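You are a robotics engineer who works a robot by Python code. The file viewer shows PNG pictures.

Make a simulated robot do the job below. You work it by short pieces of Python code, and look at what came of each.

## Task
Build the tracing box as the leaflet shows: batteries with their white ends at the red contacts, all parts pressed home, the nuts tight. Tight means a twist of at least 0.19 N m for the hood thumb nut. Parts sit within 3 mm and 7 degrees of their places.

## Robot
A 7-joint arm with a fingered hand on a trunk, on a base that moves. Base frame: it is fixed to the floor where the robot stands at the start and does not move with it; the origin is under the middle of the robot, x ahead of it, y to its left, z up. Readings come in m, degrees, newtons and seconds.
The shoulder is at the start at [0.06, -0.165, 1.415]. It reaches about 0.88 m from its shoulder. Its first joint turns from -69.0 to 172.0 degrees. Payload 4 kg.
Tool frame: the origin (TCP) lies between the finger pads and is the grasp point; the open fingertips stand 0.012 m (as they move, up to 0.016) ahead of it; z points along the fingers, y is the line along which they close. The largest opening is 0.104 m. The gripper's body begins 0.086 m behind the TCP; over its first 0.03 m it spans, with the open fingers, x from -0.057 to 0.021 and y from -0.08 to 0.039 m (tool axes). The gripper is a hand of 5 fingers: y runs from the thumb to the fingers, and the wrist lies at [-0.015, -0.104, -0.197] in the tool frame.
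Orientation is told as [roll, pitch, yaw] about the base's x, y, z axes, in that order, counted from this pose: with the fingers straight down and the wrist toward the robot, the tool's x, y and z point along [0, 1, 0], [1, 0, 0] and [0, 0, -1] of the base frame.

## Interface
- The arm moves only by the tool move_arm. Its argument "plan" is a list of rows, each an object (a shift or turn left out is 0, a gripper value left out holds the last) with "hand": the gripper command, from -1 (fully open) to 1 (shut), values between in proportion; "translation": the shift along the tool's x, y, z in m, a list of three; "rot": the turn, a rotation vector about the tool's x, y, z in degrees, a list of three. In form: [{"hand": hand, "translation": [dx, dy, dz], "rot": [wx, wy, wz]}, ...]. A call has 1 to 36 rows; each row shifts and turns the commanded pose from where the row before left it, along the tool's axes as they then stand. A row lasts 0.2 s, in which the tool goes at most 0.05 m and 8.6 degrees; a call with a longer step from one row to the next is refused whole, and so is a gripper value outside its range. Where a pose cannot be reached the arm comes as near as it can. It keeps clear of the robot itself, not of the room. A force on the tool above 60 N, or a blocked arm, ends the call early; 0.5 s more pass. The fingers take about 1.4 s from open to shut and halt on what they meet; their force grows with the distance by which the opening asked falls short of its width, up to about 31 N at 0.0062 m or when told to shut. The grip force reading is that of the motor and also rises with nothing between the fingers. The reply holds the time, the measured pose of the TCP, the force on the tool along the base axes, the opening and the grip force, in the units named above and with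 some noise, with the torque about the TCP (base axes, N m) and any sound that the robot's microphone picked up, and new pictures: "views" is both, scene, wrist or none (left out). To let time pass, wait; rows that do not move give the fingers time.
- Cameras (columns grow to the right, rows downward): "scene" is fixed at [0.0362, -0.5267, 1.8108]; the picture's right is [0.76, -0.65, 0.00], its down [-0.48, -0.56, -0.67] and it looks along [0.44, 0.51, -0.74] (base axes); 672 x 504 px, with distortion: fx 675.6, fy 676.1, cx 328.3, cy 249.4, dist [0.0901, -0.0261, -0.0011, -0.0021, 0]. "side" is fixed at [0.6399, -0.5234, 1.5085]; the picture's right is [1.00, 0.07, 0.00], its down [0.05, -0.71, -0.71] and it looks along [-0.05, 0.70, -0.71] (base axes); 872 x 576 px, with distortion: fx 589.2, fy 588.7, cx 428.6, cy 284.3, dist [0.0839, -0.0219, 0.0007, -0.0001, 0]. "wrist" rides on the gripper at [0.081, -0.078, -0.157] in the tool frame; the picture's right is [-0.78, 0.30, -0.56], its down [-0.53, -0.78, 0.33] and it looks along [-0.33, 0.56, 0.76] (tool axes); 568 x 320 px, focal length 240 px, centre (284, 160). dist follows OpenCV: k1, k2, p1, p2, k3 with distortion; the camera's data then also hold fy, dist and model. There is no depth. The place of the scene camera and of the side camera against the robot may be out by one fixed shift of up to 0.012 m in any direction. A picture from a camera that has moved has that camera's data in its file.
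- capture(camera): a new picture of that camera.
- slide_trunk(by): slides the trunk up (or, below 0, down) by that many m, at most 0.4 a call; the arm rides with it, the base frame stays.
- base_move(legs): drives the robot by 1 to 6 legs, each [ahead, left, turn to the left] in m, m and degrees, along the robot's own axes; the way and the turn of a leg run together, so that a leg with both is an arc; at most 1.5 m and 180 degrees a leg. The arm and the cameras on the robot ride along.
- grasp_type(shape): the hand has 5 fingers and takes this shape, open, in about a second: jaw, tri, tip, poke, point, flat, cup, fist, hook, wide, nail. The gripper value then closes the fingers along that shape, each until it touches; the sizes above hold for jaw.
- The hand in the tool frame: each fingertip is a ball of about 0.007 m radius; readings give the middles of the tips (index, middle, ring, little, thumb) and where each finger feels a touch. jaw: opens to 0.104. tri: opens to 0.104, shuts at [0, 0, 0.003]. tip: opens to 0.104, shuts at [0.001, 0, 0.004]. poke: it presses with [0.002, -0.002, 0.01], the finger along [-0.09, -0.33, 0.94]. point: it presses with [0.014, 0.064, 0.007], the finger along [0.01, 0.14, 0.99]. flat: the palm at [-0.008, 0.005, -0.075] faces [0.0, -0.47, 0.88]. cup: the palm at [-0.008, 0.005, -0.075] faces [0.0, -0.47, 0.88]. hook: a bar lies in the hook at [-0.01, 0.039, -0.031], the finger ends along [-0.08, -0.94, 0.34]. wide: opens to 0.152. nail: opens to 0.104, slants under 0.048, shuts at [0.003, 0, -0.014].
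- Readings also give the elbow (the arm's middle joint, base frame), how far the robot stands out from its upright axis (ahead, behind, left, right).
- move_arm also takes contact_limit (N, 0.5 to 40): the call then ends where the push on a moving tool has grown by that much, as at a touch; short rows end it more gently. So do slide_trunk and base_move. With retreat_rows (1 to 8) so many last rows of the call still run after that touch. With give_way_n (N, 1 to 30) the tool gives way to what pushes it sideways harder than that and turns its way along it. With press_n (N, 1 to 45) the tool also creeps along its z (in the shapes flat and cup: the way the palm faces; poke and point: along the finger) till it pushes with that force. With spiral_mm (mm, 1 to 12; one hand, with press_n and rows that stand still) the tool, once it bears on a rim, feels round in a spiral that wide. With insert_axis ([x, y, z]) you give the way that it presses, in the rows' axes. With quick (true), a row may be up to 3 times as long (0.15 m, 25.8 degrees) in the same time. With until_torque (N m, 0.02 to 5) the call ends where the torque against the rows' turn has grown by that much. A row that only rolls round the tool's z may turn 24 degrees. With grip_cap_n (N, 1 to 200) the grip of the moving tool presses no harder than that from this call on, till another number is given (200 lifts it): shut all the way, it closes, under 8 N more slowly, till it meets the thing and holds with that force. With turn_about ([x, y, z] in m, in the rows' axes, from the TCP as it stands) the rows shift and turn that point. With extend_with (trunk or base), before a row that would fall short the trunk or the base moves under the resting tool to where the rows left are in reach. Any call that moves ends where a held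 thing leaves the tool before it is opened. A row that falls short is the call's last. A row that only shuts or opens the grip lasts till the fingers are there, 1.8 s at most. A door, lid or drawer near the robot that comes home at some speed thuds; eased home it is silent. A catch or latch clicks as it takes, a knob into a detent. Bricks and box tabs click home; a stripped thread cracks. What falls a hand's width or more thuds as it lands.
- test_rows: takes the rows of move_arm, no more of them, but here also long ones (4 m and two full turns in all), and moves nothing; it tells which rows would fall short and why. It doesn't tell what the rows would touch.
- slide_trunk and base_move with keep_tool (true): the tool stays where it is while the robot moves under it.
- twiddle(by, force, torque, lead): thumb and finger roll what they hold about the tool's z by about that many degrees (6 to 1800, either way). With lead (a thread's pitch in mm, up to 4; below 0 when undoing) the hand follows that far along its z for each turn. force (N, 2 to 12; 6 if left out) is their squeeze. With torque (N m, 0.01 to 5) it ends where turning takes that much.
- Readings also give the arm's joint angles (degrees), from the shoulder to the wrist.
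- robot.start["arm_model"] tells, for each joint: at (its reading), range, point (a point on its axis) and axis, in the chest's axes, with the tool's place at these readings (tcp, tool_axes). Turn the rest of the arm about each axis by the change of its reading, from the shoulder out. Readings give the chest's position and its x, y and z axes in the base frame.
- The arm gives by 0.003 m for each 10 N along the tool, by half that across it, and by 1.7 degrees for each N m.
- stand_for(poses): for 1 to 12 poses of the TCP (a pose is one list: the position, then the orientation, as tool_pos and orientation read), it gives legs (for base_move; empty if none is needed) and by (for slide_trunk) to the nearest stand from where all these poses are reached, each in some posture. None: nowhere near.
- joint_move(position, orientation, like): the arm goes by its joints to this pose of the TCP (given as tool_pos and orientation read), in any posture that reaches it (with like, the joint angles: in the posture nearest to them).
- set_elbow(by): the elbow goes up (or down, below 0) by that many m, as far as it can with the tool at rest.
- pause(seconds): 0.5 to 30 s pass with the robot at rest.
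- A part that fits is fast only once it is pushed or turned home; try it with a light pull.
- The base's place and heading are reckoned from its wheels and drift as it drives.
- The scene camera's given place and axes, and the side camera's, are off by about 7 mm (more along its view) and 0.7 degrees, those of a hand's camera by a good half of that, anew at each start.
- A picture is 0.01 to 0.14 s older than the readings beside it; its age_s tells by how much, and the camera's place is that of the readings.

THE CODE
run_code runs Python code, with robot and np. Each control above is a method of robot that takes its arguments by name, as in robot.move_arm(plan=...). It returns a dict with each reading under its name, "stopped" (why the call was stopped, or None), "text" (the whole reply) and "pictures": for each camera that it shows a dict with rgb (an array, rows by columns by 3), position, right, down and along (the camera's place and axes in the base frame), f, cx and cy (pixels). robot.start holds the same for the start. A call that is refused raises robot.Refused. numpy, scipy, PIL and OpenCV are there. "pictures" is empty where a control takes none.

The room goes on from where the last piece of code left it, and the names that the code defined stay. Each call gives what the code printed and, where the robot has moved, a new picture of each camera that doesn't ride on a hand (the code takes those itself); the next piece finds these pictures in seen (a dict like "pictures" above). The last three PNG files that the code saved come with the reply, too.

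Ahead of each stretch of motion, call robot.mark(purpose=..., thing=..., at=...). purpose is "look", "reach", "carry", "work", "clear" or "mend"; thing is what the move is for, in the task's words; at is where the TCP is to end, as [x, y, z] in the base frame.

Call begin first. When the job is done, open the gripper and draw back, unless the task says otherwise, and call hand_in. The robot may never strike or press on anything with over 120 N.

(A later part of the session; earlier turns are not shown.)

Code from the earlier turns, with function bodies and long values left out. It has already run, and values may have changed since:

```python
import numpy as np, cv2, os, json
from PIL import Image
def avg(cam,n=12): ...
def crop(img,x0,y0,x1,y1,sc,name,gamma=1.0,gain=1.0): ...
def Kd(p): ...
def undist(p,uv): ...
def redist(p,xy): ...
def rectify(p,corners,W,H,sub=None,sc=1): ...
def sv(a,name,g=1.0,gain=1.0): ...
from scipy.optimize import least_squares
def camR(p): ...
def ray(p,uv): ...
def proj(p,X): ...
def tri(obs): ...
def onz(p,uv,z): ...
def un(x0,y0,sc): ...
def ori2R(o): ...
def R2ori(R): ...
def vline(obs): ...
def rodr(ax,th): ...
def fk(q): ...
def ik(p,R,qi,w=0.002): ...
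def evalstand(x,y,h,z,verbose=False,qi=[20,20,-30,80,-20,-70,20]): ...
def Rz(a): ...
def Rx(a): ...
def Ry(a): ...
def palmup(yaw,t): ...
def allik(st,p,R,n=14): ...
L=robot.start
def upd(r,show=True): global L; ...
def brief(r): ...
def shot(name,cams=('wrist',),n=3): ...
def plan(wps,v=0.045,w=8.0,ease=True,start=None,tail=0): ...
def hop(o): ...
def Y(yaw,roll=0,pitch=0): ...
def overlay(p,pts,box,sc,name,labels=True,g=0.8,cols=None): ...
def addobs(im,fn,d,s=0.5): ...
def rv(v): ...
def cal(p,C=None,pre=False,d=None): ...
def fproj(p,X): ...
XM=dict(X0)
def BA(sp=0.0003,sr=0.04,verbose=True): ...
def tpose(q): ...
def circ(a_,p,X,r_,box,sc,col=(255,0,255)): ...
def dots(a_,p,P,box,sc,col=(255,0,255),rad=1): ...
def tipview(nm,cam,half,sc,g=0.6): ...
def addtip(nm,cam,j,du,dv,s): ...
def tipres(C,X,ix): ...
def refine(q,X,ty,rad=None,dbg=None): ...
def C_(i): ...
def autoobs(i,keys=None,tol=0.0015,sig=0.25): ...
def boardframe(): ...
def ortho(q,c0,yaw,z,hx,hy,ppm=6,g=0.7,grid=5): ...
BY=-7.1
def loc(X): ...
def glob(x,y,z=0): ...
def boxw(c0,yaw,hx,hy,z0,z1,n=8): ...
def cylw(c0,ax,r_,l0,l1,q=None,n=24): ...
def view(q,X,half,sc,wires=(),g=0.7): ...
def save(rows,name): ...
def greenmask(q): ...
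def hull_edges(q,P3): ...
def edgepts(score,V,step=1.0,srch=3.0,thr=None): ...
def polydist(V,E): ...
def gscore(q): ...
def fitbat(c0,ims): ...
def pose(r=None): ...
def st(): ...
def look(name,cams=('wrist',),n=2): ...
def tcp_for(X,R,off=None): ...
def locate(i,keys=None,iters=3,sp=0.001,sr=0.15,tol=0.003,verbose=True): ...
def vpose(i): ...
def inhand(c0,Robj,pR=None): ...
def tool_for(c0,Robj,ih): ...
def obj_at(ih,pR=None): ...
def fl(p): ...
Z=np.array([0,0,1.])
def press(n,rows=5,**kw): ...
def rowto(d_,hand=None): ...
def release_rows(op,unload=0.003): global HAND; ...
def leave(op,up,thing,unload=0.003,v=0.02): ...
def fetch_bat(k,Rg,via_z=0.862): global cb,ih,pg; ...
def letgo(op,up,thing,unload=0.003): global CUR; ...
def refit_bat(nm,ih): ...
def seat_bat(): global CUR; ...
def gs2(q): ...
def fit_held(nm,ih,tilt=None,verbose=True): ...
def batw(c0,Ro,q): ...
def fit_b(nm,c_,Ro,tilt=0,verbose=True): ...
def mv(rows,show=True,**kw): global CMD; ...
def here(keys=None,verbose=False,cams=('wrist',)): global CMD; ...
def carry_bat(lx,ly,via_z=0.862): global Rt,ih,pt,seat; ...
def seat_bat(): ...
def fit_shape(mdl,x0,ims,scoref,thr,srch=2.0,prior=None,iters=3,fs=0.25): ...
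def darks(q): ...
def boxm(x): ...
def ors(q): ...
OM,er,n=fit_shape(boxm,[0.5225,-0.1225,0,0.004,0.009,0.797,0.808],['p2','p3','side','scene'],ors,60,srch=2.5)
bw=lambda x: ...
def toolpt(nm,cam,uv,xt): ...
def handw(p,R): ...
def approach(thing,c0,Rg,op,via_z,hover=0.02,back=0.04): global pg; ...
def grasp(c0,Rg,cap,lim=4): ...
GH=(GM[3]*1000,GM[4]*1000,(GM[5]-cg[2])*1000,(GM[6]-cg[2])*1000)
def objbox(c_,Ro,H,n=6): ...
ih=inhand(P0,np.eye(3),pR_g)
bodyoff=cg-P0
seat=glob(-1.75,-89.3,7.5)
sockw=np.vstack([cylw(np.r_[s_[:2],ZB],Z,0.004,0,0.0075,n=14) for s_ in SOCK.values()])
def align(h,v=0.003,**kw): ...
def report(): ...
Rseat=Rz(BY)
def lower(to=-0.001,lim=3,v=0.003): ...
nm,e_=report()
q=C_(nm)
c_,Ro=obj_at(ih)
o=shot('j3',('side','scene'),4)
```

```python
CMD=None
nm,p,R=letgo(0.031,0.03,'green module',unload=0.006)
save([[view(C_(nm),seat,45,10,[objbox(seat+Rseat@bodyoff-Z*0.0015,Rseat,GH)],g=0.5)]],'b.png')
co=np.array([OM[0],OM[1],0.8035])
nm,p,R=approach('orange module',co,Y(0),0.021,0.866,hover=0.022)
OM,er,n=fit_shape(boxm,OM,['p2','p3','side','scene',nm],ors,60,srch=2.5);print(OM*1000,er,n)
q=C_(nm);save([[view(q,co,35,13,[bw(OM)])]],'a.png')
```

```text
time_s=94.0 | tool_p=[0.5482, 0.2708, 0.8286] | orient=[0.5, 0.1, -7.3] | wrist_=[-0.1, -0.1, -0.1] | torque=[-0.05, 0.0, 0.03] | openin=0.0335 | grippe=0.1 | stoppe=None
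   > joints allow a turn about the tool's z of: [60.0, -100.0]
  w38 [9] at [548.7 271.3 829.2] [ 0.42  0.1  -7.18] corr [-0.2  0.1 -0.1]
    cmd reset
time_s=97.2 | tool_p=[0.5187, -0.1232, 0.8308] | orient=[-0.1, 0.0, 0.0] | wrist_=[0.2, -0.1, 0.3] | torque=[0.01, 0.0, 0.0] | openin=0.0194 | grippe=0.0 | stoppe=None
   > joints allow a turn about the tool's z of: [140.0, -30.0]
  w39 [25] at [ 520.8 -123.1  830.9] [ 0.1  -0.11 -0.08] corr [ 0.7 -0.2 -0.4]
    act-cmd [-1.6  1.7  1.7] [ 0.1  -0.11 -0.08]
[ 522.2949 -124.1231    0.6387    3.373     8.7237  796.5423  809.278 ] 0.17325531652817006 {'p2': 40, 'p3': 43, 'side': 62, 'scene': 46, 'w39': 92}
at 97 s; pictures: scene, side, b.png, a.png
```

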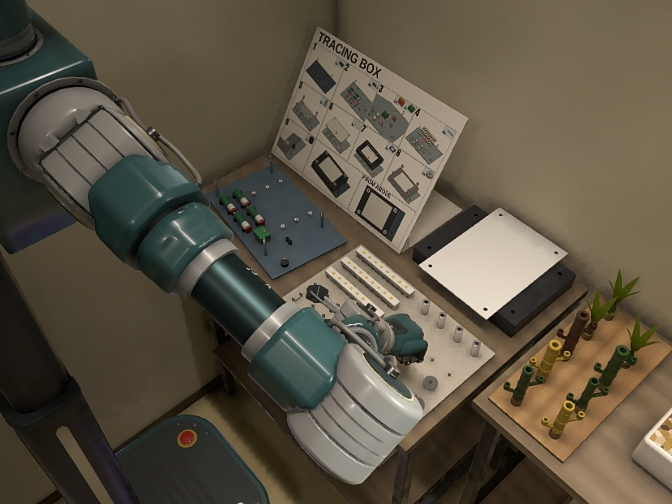

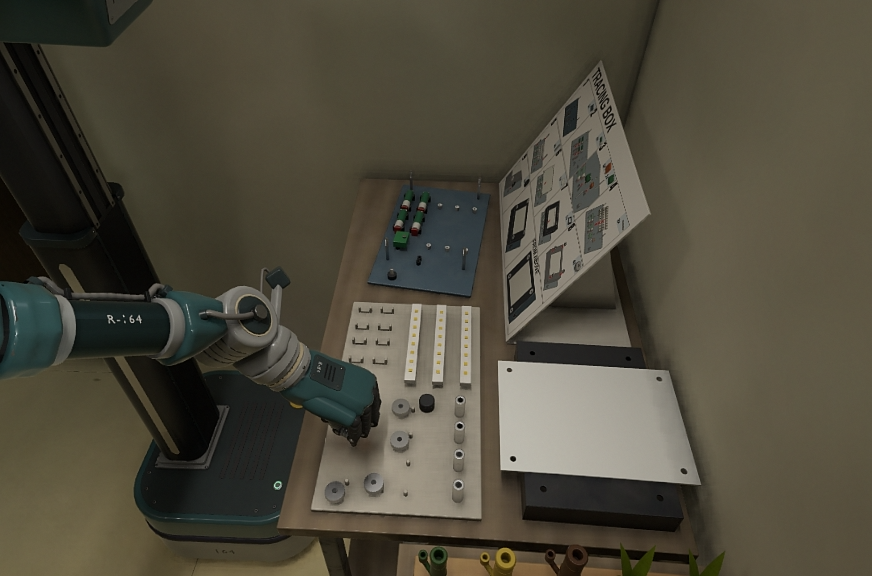

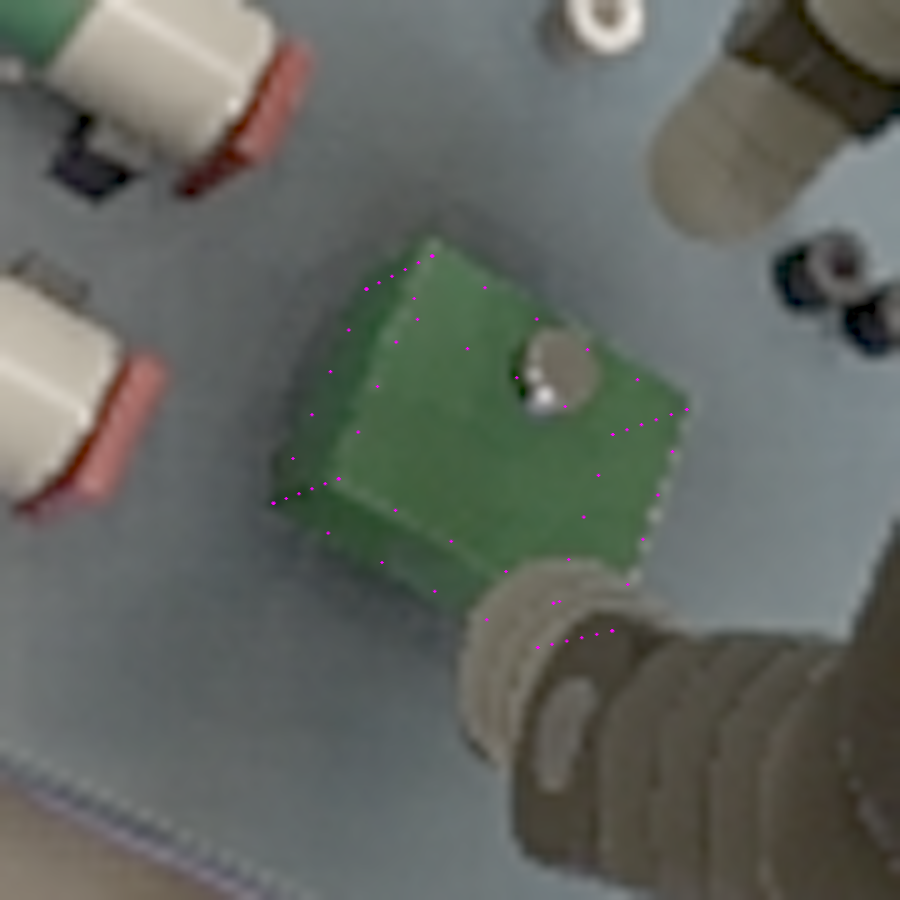

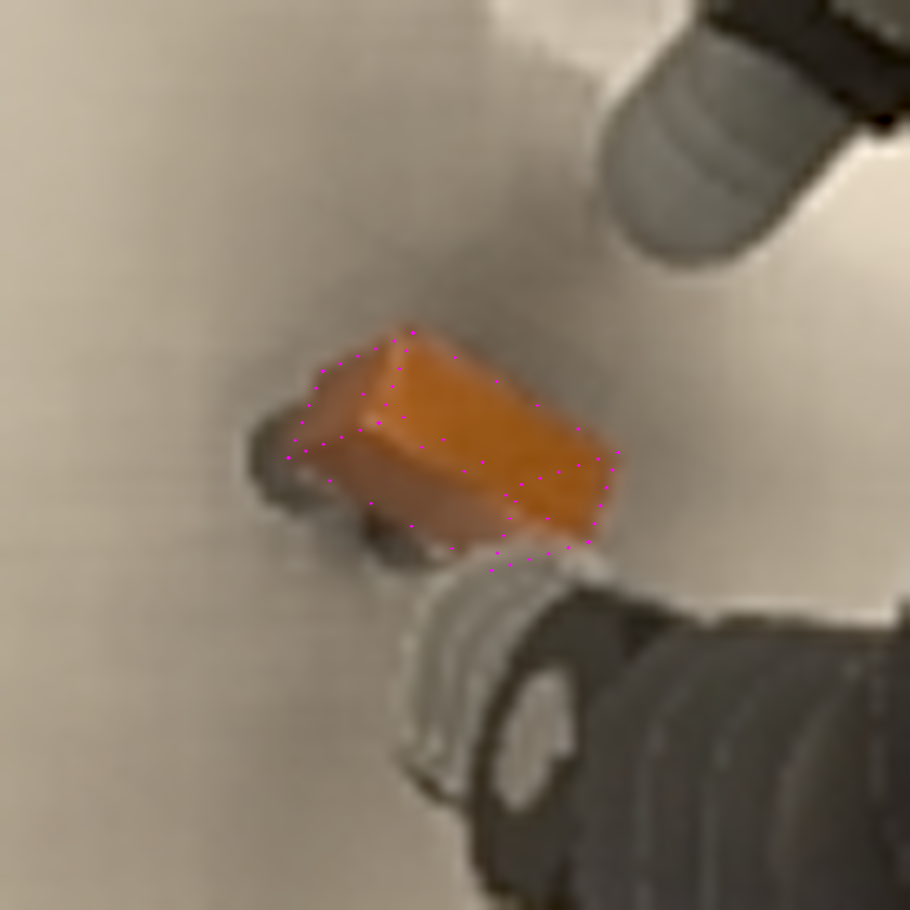

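```python
def fit_obj(nm,c_,Ro,H,scoref,thr,yawp=100,srch=2.5):
    po=lambda x:(c_+Ro@[x[0],x[1],0],Ro@Rz(x[2]*1000))
    x,er,n=fit_shape(lambda x:objbox(*po(x),H,2),np.zeros(3),[nm],scoref,thr,srch=srch,prior=lambda x:np.array([x[2]*yawp]),iters=4)
    print('  fit',nm,np.round(x*1000,2),round(er,2),n);return po(x)
co=np.array([0.5224,-0.1242,0.8035]);OH=(3.4,8.75,-7.0,5.8)
fit_obj('w39',co,np.eye(3),OH,ors,60)
nm,p,R=grasp(co,Y(0),18);print(L['fingertips'])
c_,Ro=fit_obj(nm,co,np.eye(3),OH,ors,60);q=C_(nm)
save([[view(q,co,35,13,[objbox(c_,Ro,OH)])]],'b.png')
ih=inhand(c_,np.eye(3))
seat=glob(37.9,-127.2,(0.8035-0.7965)*1000+7.7);Rseat=Rz(BY);pt,Rt=tool_for(seat,Rseat,ih)
def carry(thing,via_z,hover,lift=0.014,extra=(),back=0.02):
    pt,Rt=tool_for(seat,Rseat,ih);p,R=CUR
    robot.mark(purpose='carry',thing=thing,at=fl(pt))
    d_=(pt-p)[:2];d_/=np.linalg.norm(d_)
    w_=[(p+Z*lift,R,None,0.008),(np.r_[p[:2]+d_*0.02,via_z],R,None,0.03)]+list(extra)+[(np.r_[pt[:2]-d_*back,via_z],Rt,None,0.045)]
    if via_z-pt[2]-hover>0.025: w_.append((pt+Z*(hover+0.018),Rt,None,0.025))
    w_.append((pt+Z*hover,Rt,None,0.012))
    mv(plan(w_,start=CUR,tail=1));return report()
nm,e_=carry('orange module',0.866,0.016)
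c_,Ro=fit_obj(nm,*obj_at(ih),OH,ors,60);q=C_(nm)
save([[view(q,CUR[0],35,13,[objbox(c_,Ro,OH),sockw],g=0.5)]],'a.png')
o=shot('j4',('side','scene'),4)
Image.fromarray(np.hstack([ortho(cal(o[c]),co,0,0.7947,15,15,16,grid=5) for c in ('side','scene')])).save('c.png')
```

```text
fit w39 [-0.17  0.17  0.64] 0.11 {'w39': 92}
time_s=98.8 | tool_p=[0.5213, -0.1277, 0.806] | orient=[-0.2, 0.0, 0.0] | wrist_=[-0.3, -0.7, -0.4] | torque=[0.01, -0.02, 0.02] | openin=0.0194 | grippe=0.1 | stoppe=None
   > joints allow a turn about the tool's z of: [140.0, -310.0]
time_s=100.3 | tool_p=[0.5227, -0.1267, 0.8067] | orient=[-0.2, 0.0, 0.0] | wrist_=[1.8, -0.3, 0.3] | torque=[0.02, -0.03, -0.07] | openin=0.0012 | grippe=17.6 | stoppe=None
   > mean force: [1.11, -0.1, 0.11]
   > touch: [[0.0019, 0.0037, 0.0046], -, -, -, [-0.0004, -0.0036, 0.0024]]
   > joints allow a turn about the tool's z of: [140.0, -310.0]
  w40 [19] at [ 523.2 -124.7  806.2] [ 0.12 -0.23 -0.08] corr [-0.3  0.8 -1. ]
    act-cmd [-0.8  1.6  0.7] [ 0.22 -0.34 -0.16]
[[0.0013, 0.007, 0.0047], [-0.0096, -0.0047, -0.0533], [-0.0248, -0.0069, -0.0604], [-0.0358, -0.0076, -0.0674], [0.0001, -0.0097, 0.0021]]
  fit w40 [0.21 0.06 0.58] 0.1 {'w40': 68}
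time_s=103.7 | tool_p=[0.5817, 0.2281, 0.8193] | orient=[-0.4, -0.2, -6.9] | wrist_=[0.7, 1.0, -0.8] | torque=[0.02, 0.02, 0.03] | openin=0.0011 | grippe=18.0 | stoppe=None
   > touch: [[0.0005, 0.0032, 0.0038], -, -, -, [-0.0003, -0.0053, 0.0024]]
   > joints allow a turn about the tool's z of: [80.0, -80.0]
  w41 [8] at [581.6 229.2 819.1] [-0.45 -0.2  -6.91] corr [-0.6  0.6  0. ]
    act-cmd [-1.4  0.1 -0.1] [-0.34 -0.24  0.11]
  err [-1.32 -1.46 13.47] [-0.55  0.1   0.26]
  fit w41 [-0.23  0.41  4.18] 0.11 {'w41': 69}
at 104 s; pictures: scene, side, b.png, a.png, c.png
```

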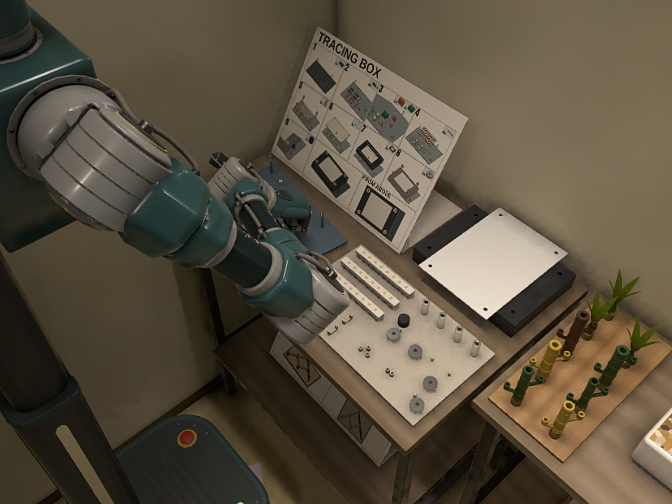

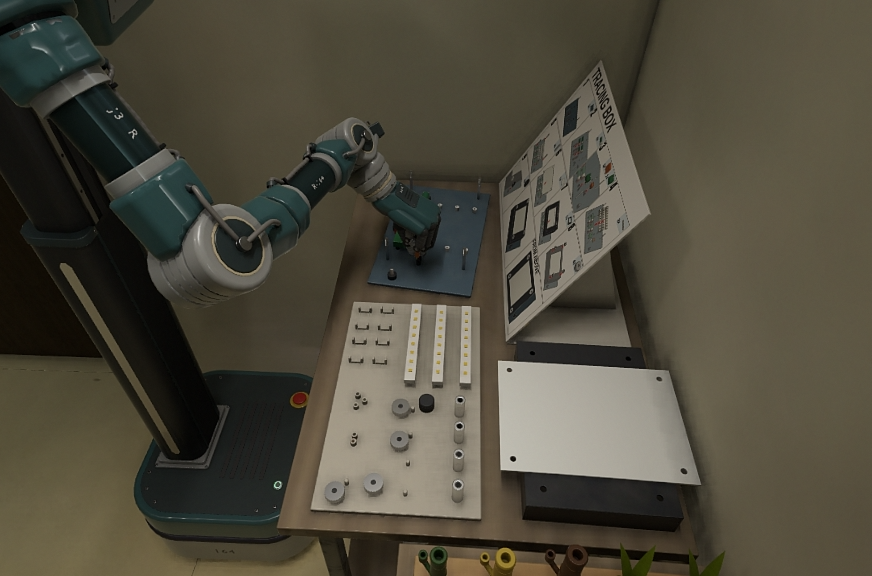

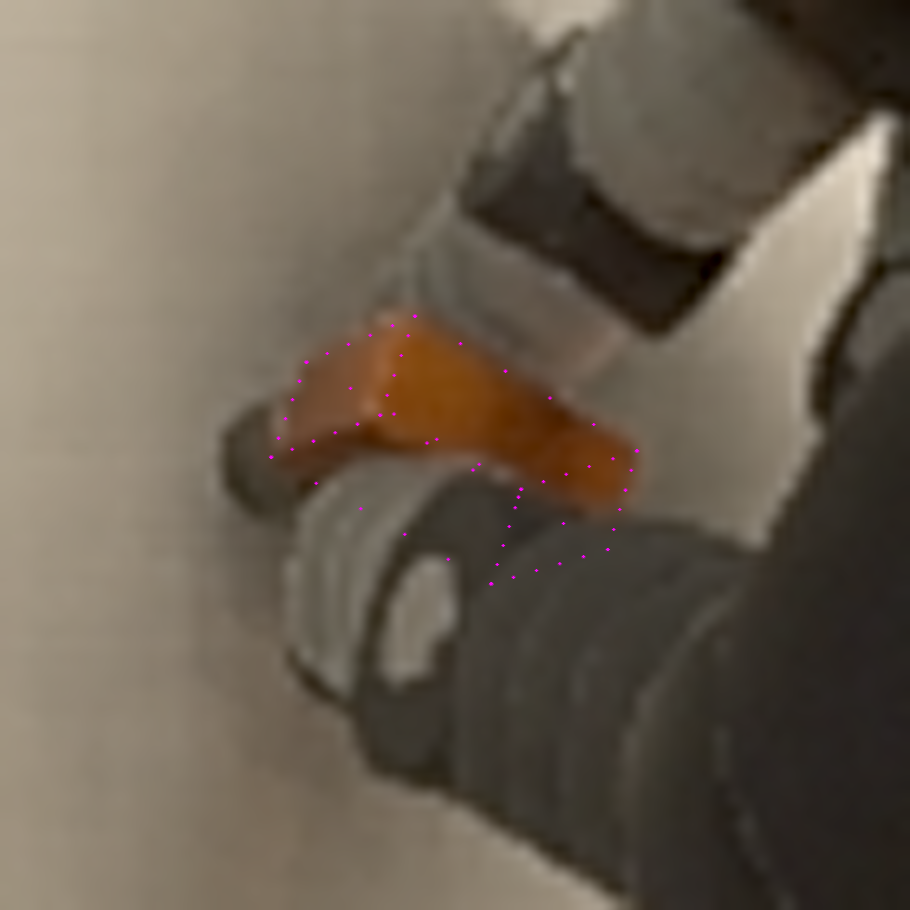

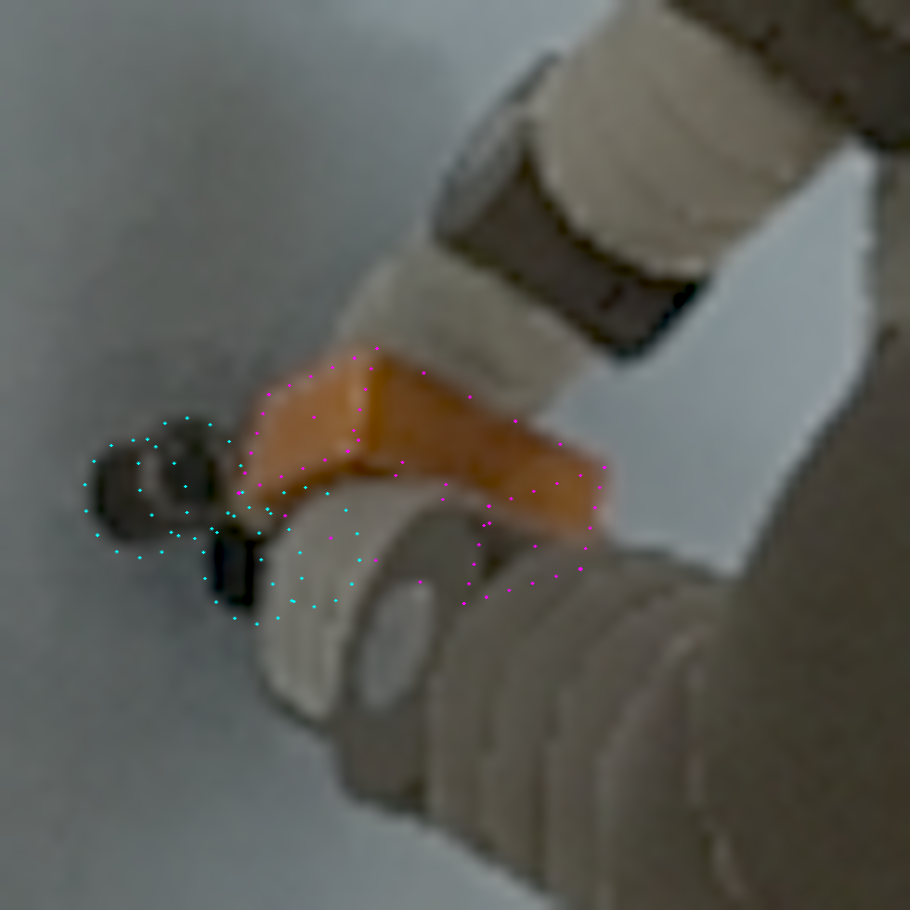

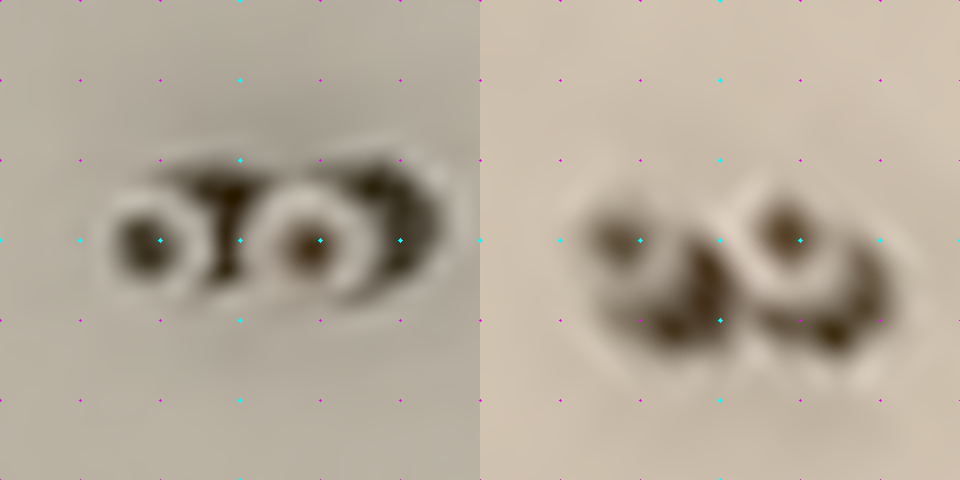

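```python
def zoom(q,X,half,sc,g=0.6,gain=1.0):
    u,v=np.round(fproj(q,X)[0]).astype(int);box=(u-half,v-half,u+half,v+half);qq=dict(q);qq['rgb']=q['rgb']*gain
    return overlay(qq,{},box,sc,None,g=g),un(box[0],box[1],sc)
W41=avg('wrist',8)[0];q41=dict(C_('w41'));q41['rgb']=W41['rgb']
z1,f1=zoom(q41,obj_at(ih)[0],20,25,0.8,2.2);z0,f0=zoom(C_('w40'),co,20,25,0.8,1.7)
Image.fromarray(z1).save('a.png');Image.fromarray(z0).save('b.png')
save([[view(cal(o['side']),seat,14,30,[objbox(*obj_at(ih),OH),sockw],g=0.45)]],'c.png')
print(L['fingertips'])
```

```text
[[0.0017, 0.0068, 0.0049], [-0.009, -0.0017, -0.0587], [-0.0249, -0.0041, -0.0662], [-0.0372, -0.0046, -0.0698], [0.0001, -0.0097, 0.0021]]
at 104 s; pictures: a.png, b.png, c.png
```

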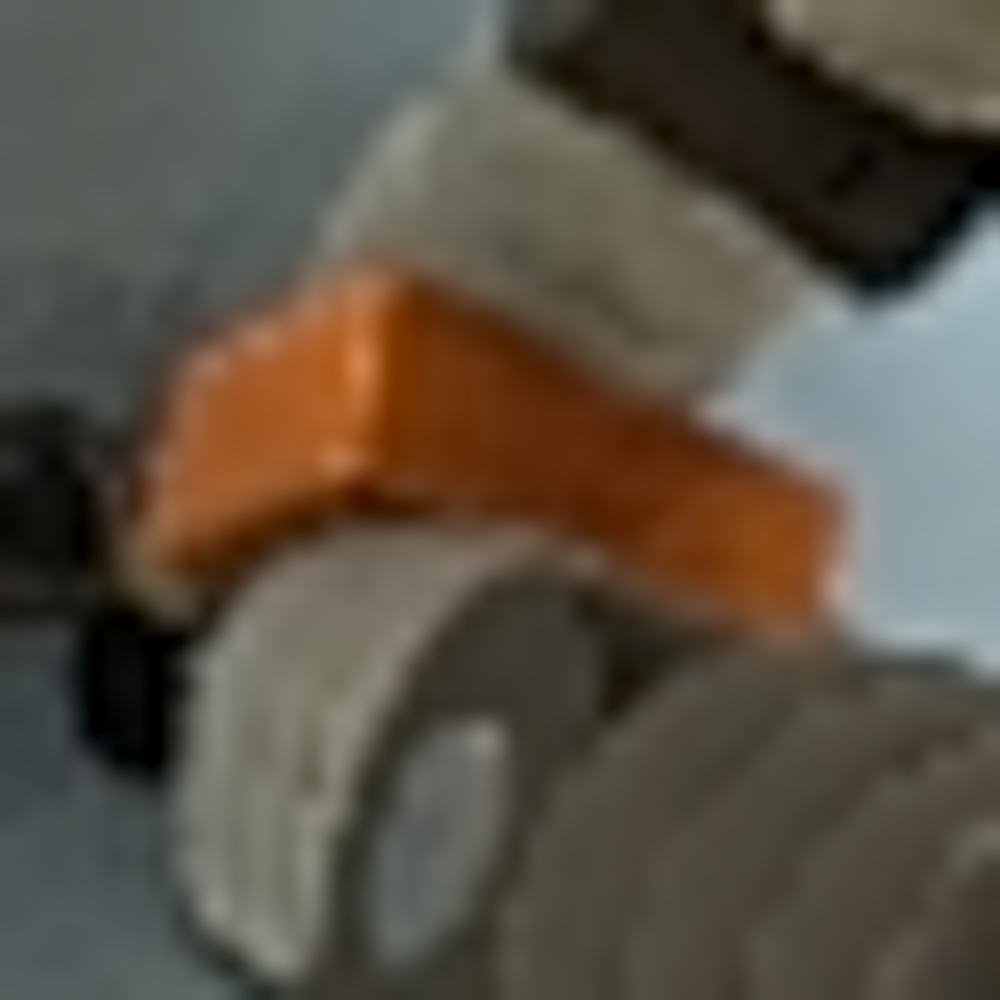

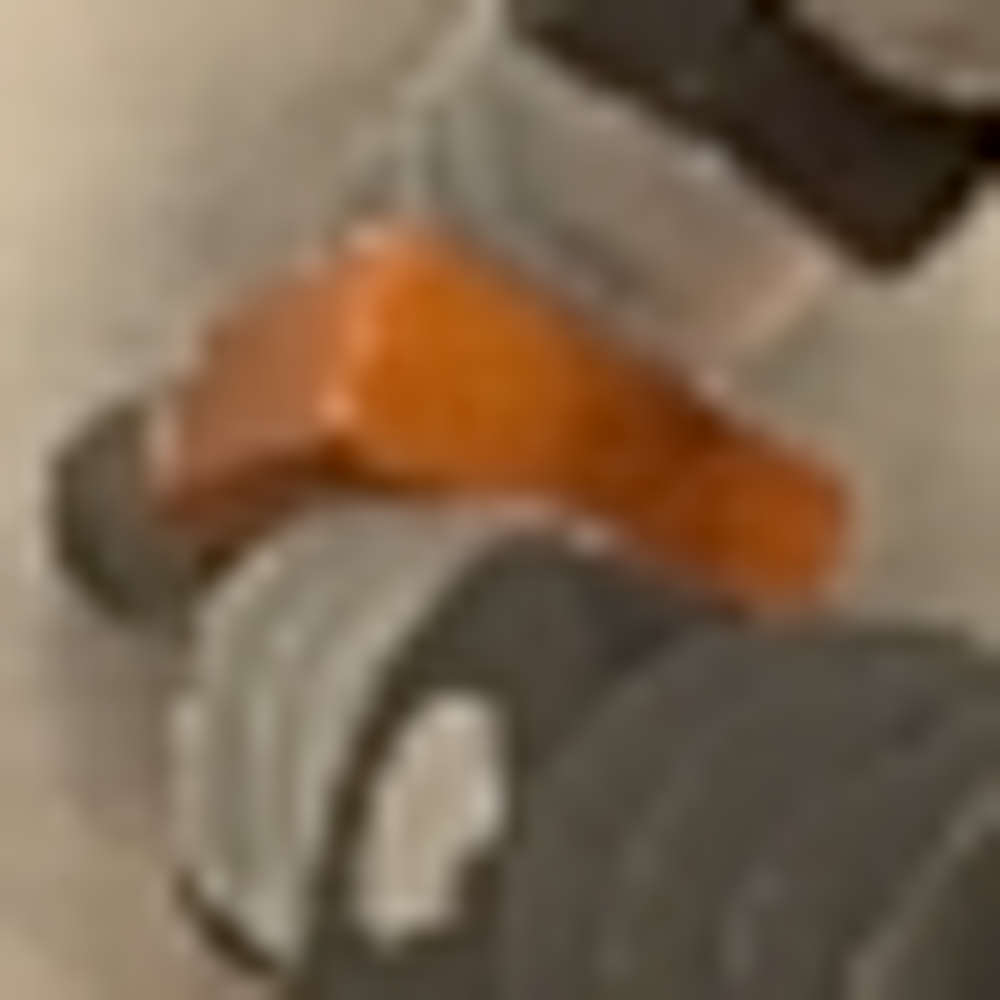

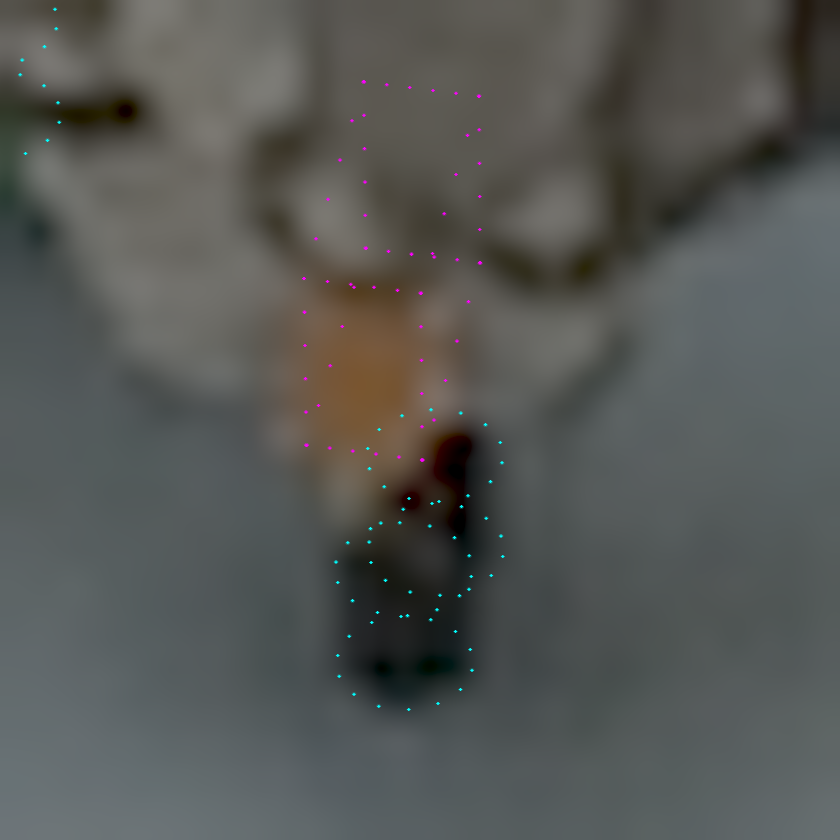

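```python
cor=lambda H:np.array([[H[0],H[1],H[3]],[-H[0],H[1],H[3]],[H[0],H[1],H[2]],[-H[0],H[1],H[2]],[H[0],-H[1],H[3]]])/1000
U0=np.array([f0(*x) for x in [(410,215),(345,440),(200,335),(150,505),(862,475)]]);U1=np.array([f1(*x) for x in [(388,262),(372,485),(165,385),(135,565),(850,490)]])
OH2=(3.5,9,-6.6,5.8)
def pnp(q,U,c_,Ro,P,bias=0):
    fn=lambda x:np.r_[(fproj(q,P@(Ro@rv(x[3:])).T+c_+x[:3])-U+bias).ravel()/0.4,x[2]/0.0005,x[3:]/0.25]
    r_=least_squares(fn,np.zeros(6));x=r_.x;print(x[:3]*1000,np.degrees(x[3:]),np.round(r_.fun[:10]*0.4,1),np.degrees(np.sqrt(np.diag(np.linalg.inv(r_.jac.T@r_.jac)))[3:]));return c_+x[:3],Ro@rv(x[3:])
c0_,R0_=obj_at(ih,vpose('w40'))
pnp(C_('w40'),U0,c0_,R0_,cor(OH2))
bias=U0-fproj(C_('w40'),cor(OH2)@R0_.T+c0_)
c1_,R1_=pnp(C_('w41'),U1,*obj_at(ih),cor(OH2),bias)
pins=lambda c_,Ro,l=6.5:np.vstack([cylw(c_+Ro@[0,s_*0.005,0],Ro[:,2],0.0013,-0.0066-l/1000,-0.0066-l/1000,n=10) for s_ in (-1,1)])
q=dict(q41);q['rgb']=q['rgb']*2
save([[view(q,c1_,20,20,[objbox(c1_,R1_,OH2),pins(c1_,R1_)],g=0.8),view(cal(o['side']),seat,14,28,[objbox(c1_,R1_,OH2),pins(c1_,R1_)],g=0.45)]],'a.png')
```

```text
[0.0592 0.0118 0.0599] [-0.7927  1.2218  2.8647] [-0.1  0.5  0.1 -0.5  0.3 -0.4 -0.1  0.4 -0.2 -0.1] [1.4493 1.5212 1.229 ]
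[-0.5167  0.3791  0.029 ] [3.6133 3.9743 4.5161] [ 0.6 -0.2 -0.5  0.1  0.   0.2  0.1  0.  -0.2 -0.1] [1.4323 1.529  1.2066]
at 104 s; pictures: a.png
```

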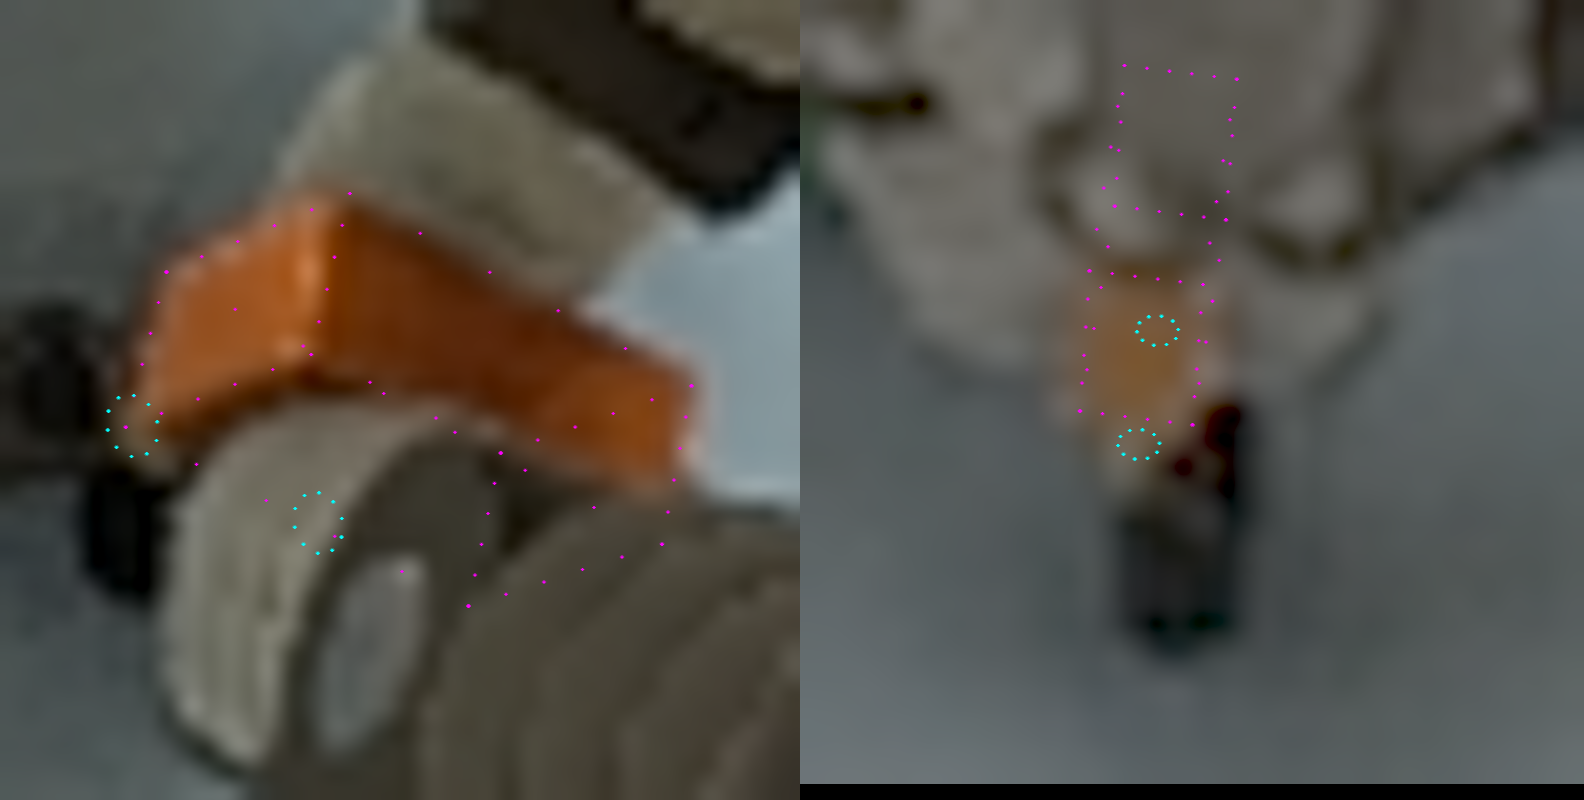

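```python
q=C_('w41');qs=cal(o['side'])
u,v=np.round(fproj(q,c1_)[0]).astype(int);pw=np.array(un(u-20,v-20,20)(148,445))
u,v=np.round(fproj(qs,seat)[0]).astype(int);ps=np.array(un(u-14,v-14,28)(332,465))
c_,Ro=obj_at(ih)
def fn(x):
    Rr=Ro@rv(x[3:6]);c2=c_+x[:3]
    return np.r_[(fproj(q,cor(OH2)@Rr.T+c2)-U1+bias*0.5).ravel()/0.4,(fproj(q,c2+Rr@[0,0.005,-x[6]])[0]-pw)/0.4,(fproj(qs,c2+Rr@[0,-0.005,-x[6]])[0]-ps)/0.4,x[2]/0.0005,x[3:6]/0.25,(x[6]-0.0125)/0.001]
r_=least_squares(fn,np.r_[np.zeros(6),0.0125]);x=r_.x;print(x[:3]*1000,np.degrees(x[3:6]),x[6],np.round(r_.fun,1))
Rr=Ro@rv(x[3:6]);c2=c_+x[:3];tipc=c2+Rr@[0,0,-0.0125]
# reference: between the pin tips; keep a third of the lean uncorrected
ih=inhand(tipc,Ro@rv(x[3:6]*[0.7,0.6,1.0]));ihB=inhand(c2,Rr)
seat=glob(37.9,-127.2,7.7+7.0-12.5)
pt,Rt=tool_for(seat,Rseat,ih);print(pt,R2ori(Rt),loc(tipc))
robot.mark(purpose='work',thing='orange module',at=fl(pt))
nm,e_=align(0.0095,v=0.002)
q=C_(nm);q['rgb']=q['rgb']*2;o=shot('j5',('side',),4);c_,Ro=obj_at(ihB)
save([[view(q,c_,20,20,[objbox(c_,Ro,OH2),pins(c_,Ro),sockw],g=0.8),view(cal(o['side']),seat+Z*0.012,14,28,[objbox(c_,Ro,OH2),pins(c_,Ro)],g=0.45)]],'a.png')
```

```text
[-0.3605  0.0001 -0.3097] [1.5855 5.2447 5.2343] 0.012983376068687954 [ 1.1  0.2 -1.3 -0.7  1.1  0.6  0.6  1.1 -0.4 -0.3 -0.7 -0.7  0.3 -1.  -0.6  0.1  0.4  0.4  0.5]
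[0.5837 0.2302 0.806 ] [ -0.845   -3.4275 -12.3846] [  35.0591 -128.5405   15.4194]
time_s=104.8 | tool_p=[0.5835, 0.2308, 0.8165] | orient=[-0.8, -3.0, -12.7] | wrist_=[-0.5, -0.2, 0.5] | torque=[-0.03, 0.0, 0.03] | openin=0.0011 | grippe=18.2 | stoppe=None
   > touch: [[0.0006, 0.0036, 0.0041], -, -, -, [0.0001, -0.004, 0.0029]]
   > joints allow a turn about the tool's z of: [80.0, -100.0]
  w42 [6] at [583.4 230.9 816.2] [ -0.78  -3.07 -12.59] corr [-0.5 -0.  -0.4]
    act-cmd [-1.6  0.7  0.6] [-0.19  0.09 -0.09]
  err [-0.4   0.62 10.26] [ 0.15  0.34 -0.2 ]
at 105 s; pictures: scene, side, a.png
```

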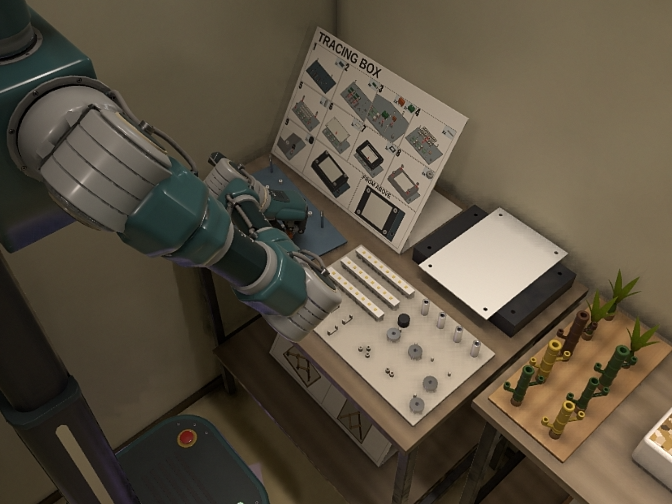

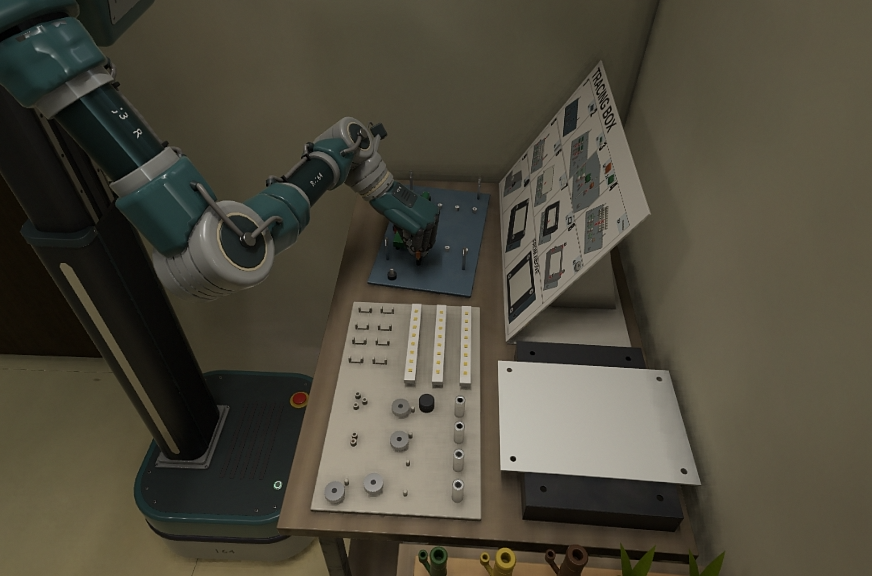

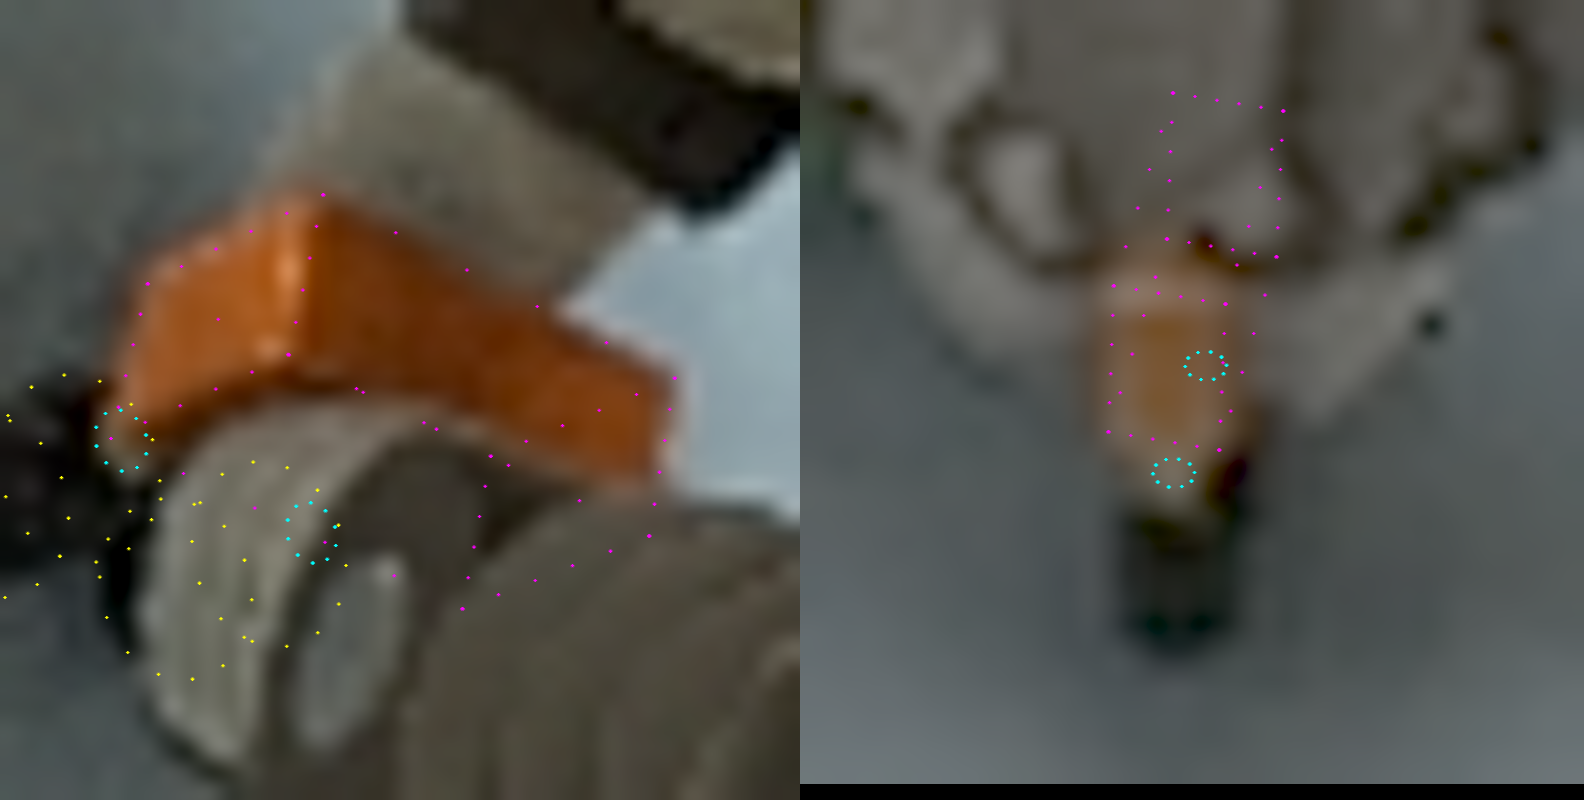

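```python
nm,e_=lower()
if e_[2]<6.3:
    r=press(20,8,grip_cap_n=22);nm,e_=report()
q=C_(nm);q['rgb']=q['rgb']*2;o=shot('j6',('side',),4);cs_=seat+Z*0.0125
save([[view(q,cs_,20,20,[objbox(cs_,Rseat,OH2),sockw],g=0.8),view(cal(o['side']),seat+Z*0.012,14,28,[objbox(cs_,Rseat,OH2)],g=0.45)]],'a.png')
```

```text
time_s=106.0 | tool_p=[0.584, 0.2295, 0.8119] | orient=[-0.8, -3.0, -12.6] | wrist_=[1.7, 0.6, -0.5] | torque=[0.01, -0.04, 0.04] | openin=0.0011 | grippe=18.1 | stoppe=stopped in row 4: the force on the tool changed by as much as was asked; the commanded pose now lies on the row's line, as far along as the tool got
   > touch: [[0.0007, 0.0032, 0.0044], -, -, -, [0.0013, -0.0046, 0.0025]]
   > joints allow a turn about the tool's z of: [80.0, -100.0]
   > stopped in row 4: the force on the tool changed by as much as was asked; the commanded pose now lies on the row's line, as far along as the tool got
  w43 [6] at [583.7 230.3 811.4] [ -0.79  -3.04 -12.49] corr [-0.6  0.3 -0.4]
    cmd reset
  err [-0.13  0.11  5.4 ] [ 0.14  0.37 -0.1 ]
time_s=107.8 | tool_p=[0.5846, 0.2319, 0.8035] | orient=[-0.4, -3.5, -12.5] | wrist_=[-5.0, -0.8, 18.5] | torque=[0.03, 0.05, 0.01] | openin=0.0018 | grippe=22.0 | stoppe=None
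   > mean force: [-3.23, -0.81, 13.45]
   > touch: [[0.0017, 0.0029, 0.0037], -, -, -, [-0.0013, -0.0045, 0.0013]]
   > joints allow a turn about the tool's z of: [80.0, -100.0]
   > heard: snap
  w44 [7] at [583.9 231.8 804. ] [ -0.39  -3.5  -12.56] corr [-0.6  0.  -0.4]
    cmd reset
  err [ 0.03  1.67 -2.03] [ 0.42 -0.17 -0.15]
at 108 s; pictures: scene, side, a.png
```

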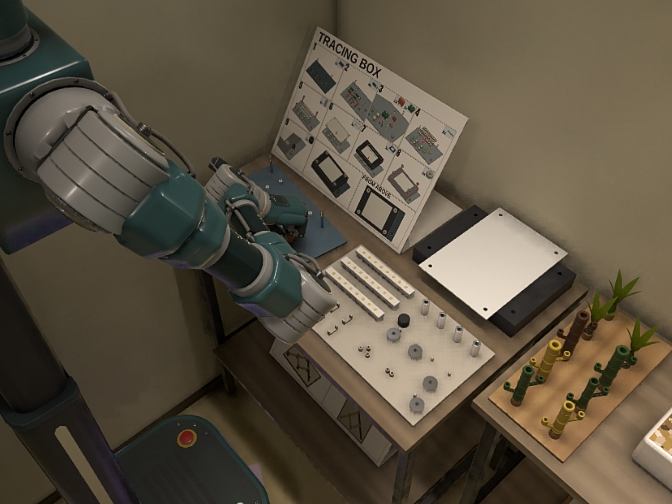

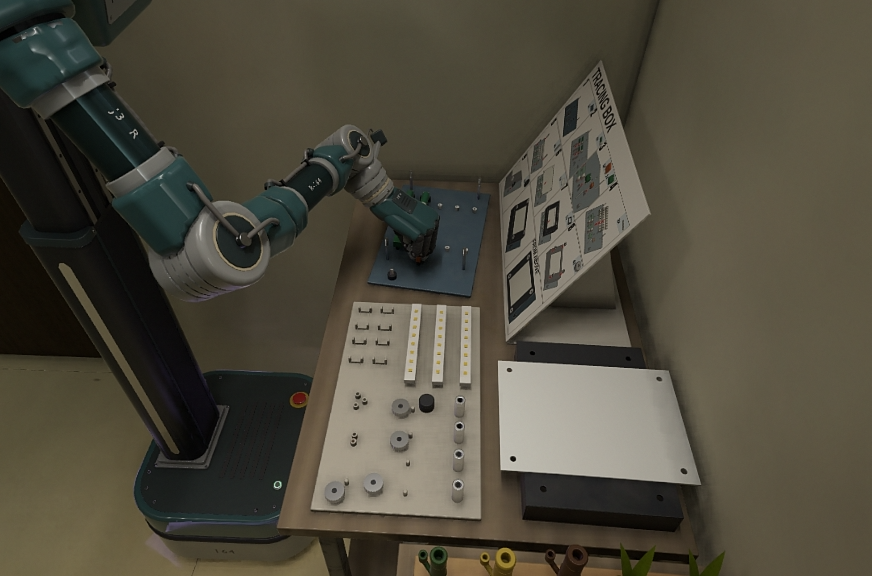

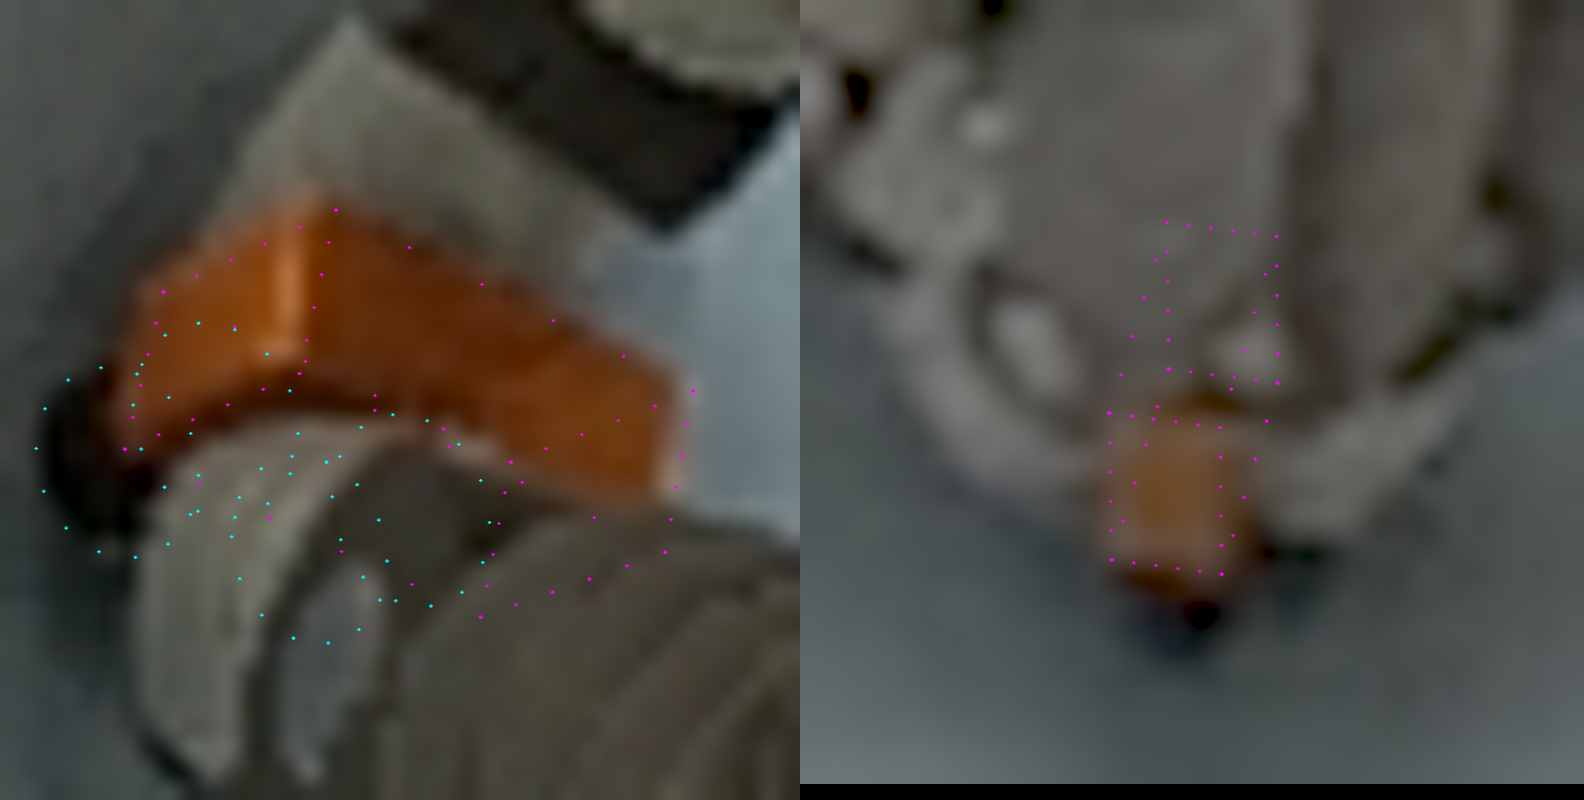

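```python
CMD=None
p,R=CUR;robot.mark(purpose='clear',thing='orange module',at=fl([0.61,0.17,0.885]))
rows=release_rows(0.015,0.005)+plan([(p+Z*0.03,R,None,0.015),(p+[0.004,-0.005,0.07],R,None,0.03),([0.615,0.17,0.885],Y(-5),None,0.04)],start=CUR)
mv(rows);nm,p,R=here()
save([[view(C_(nm),seat,30,12,[objbox(seat+Z*0.0125,Rseat,OH2)],g=0.6)]],'b.png')
for i in (1,2,3):
    P=np.array([XM[f'L{i}{j}'] for j in range(8)]);print(P.mean(0)*1000,np.polyfit(P[:,1],P[:,0],1)[0]*57.3,np.diff(P[:,1]).mean())
SH=(7,75,-10,0)
save([[view(C_(i),XM['L23'],(70,55),4,[objbox(np.mean([XM[f'L{k}{j}'] for j in range(8)],0),np.eye(3),SH,10) for k in (1,2,3)]) for i in r_] for r_ in (('w24','w32'),('side','scene'))],'a.png')
```

```text
time_s=110.8 | tool_p=[0.6191, 0.1693, 0.881] | orient=[-0.1, 0.2, -5.0] | wrist_=[-0.8, -0.5, 0.4] | torque=[0.04, 0.0, -0.03] | openin=0.0138 | grippe=0.0 | stoppe=None
   > joints allow a turn about the tool's z of: [60.0, -240.0]
  w45 [18] at [618.8 169.9 881.2] [-0.08  0.13 -4.96] corr [-0.4  0.   0.2]
    cmd reset
[588.7236  40.3329 806.1921] -0.20937779130616407 -0.016544005642732538
[628.651   40.5161 806.194 ] -0.23639514999706043 -0.01655692836562591
[668.4992  40.7108 806.1996] -0.14781150131219584 -0.01656119011731638
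at 111 s; pictures: scene, side, b.png, a.png
```

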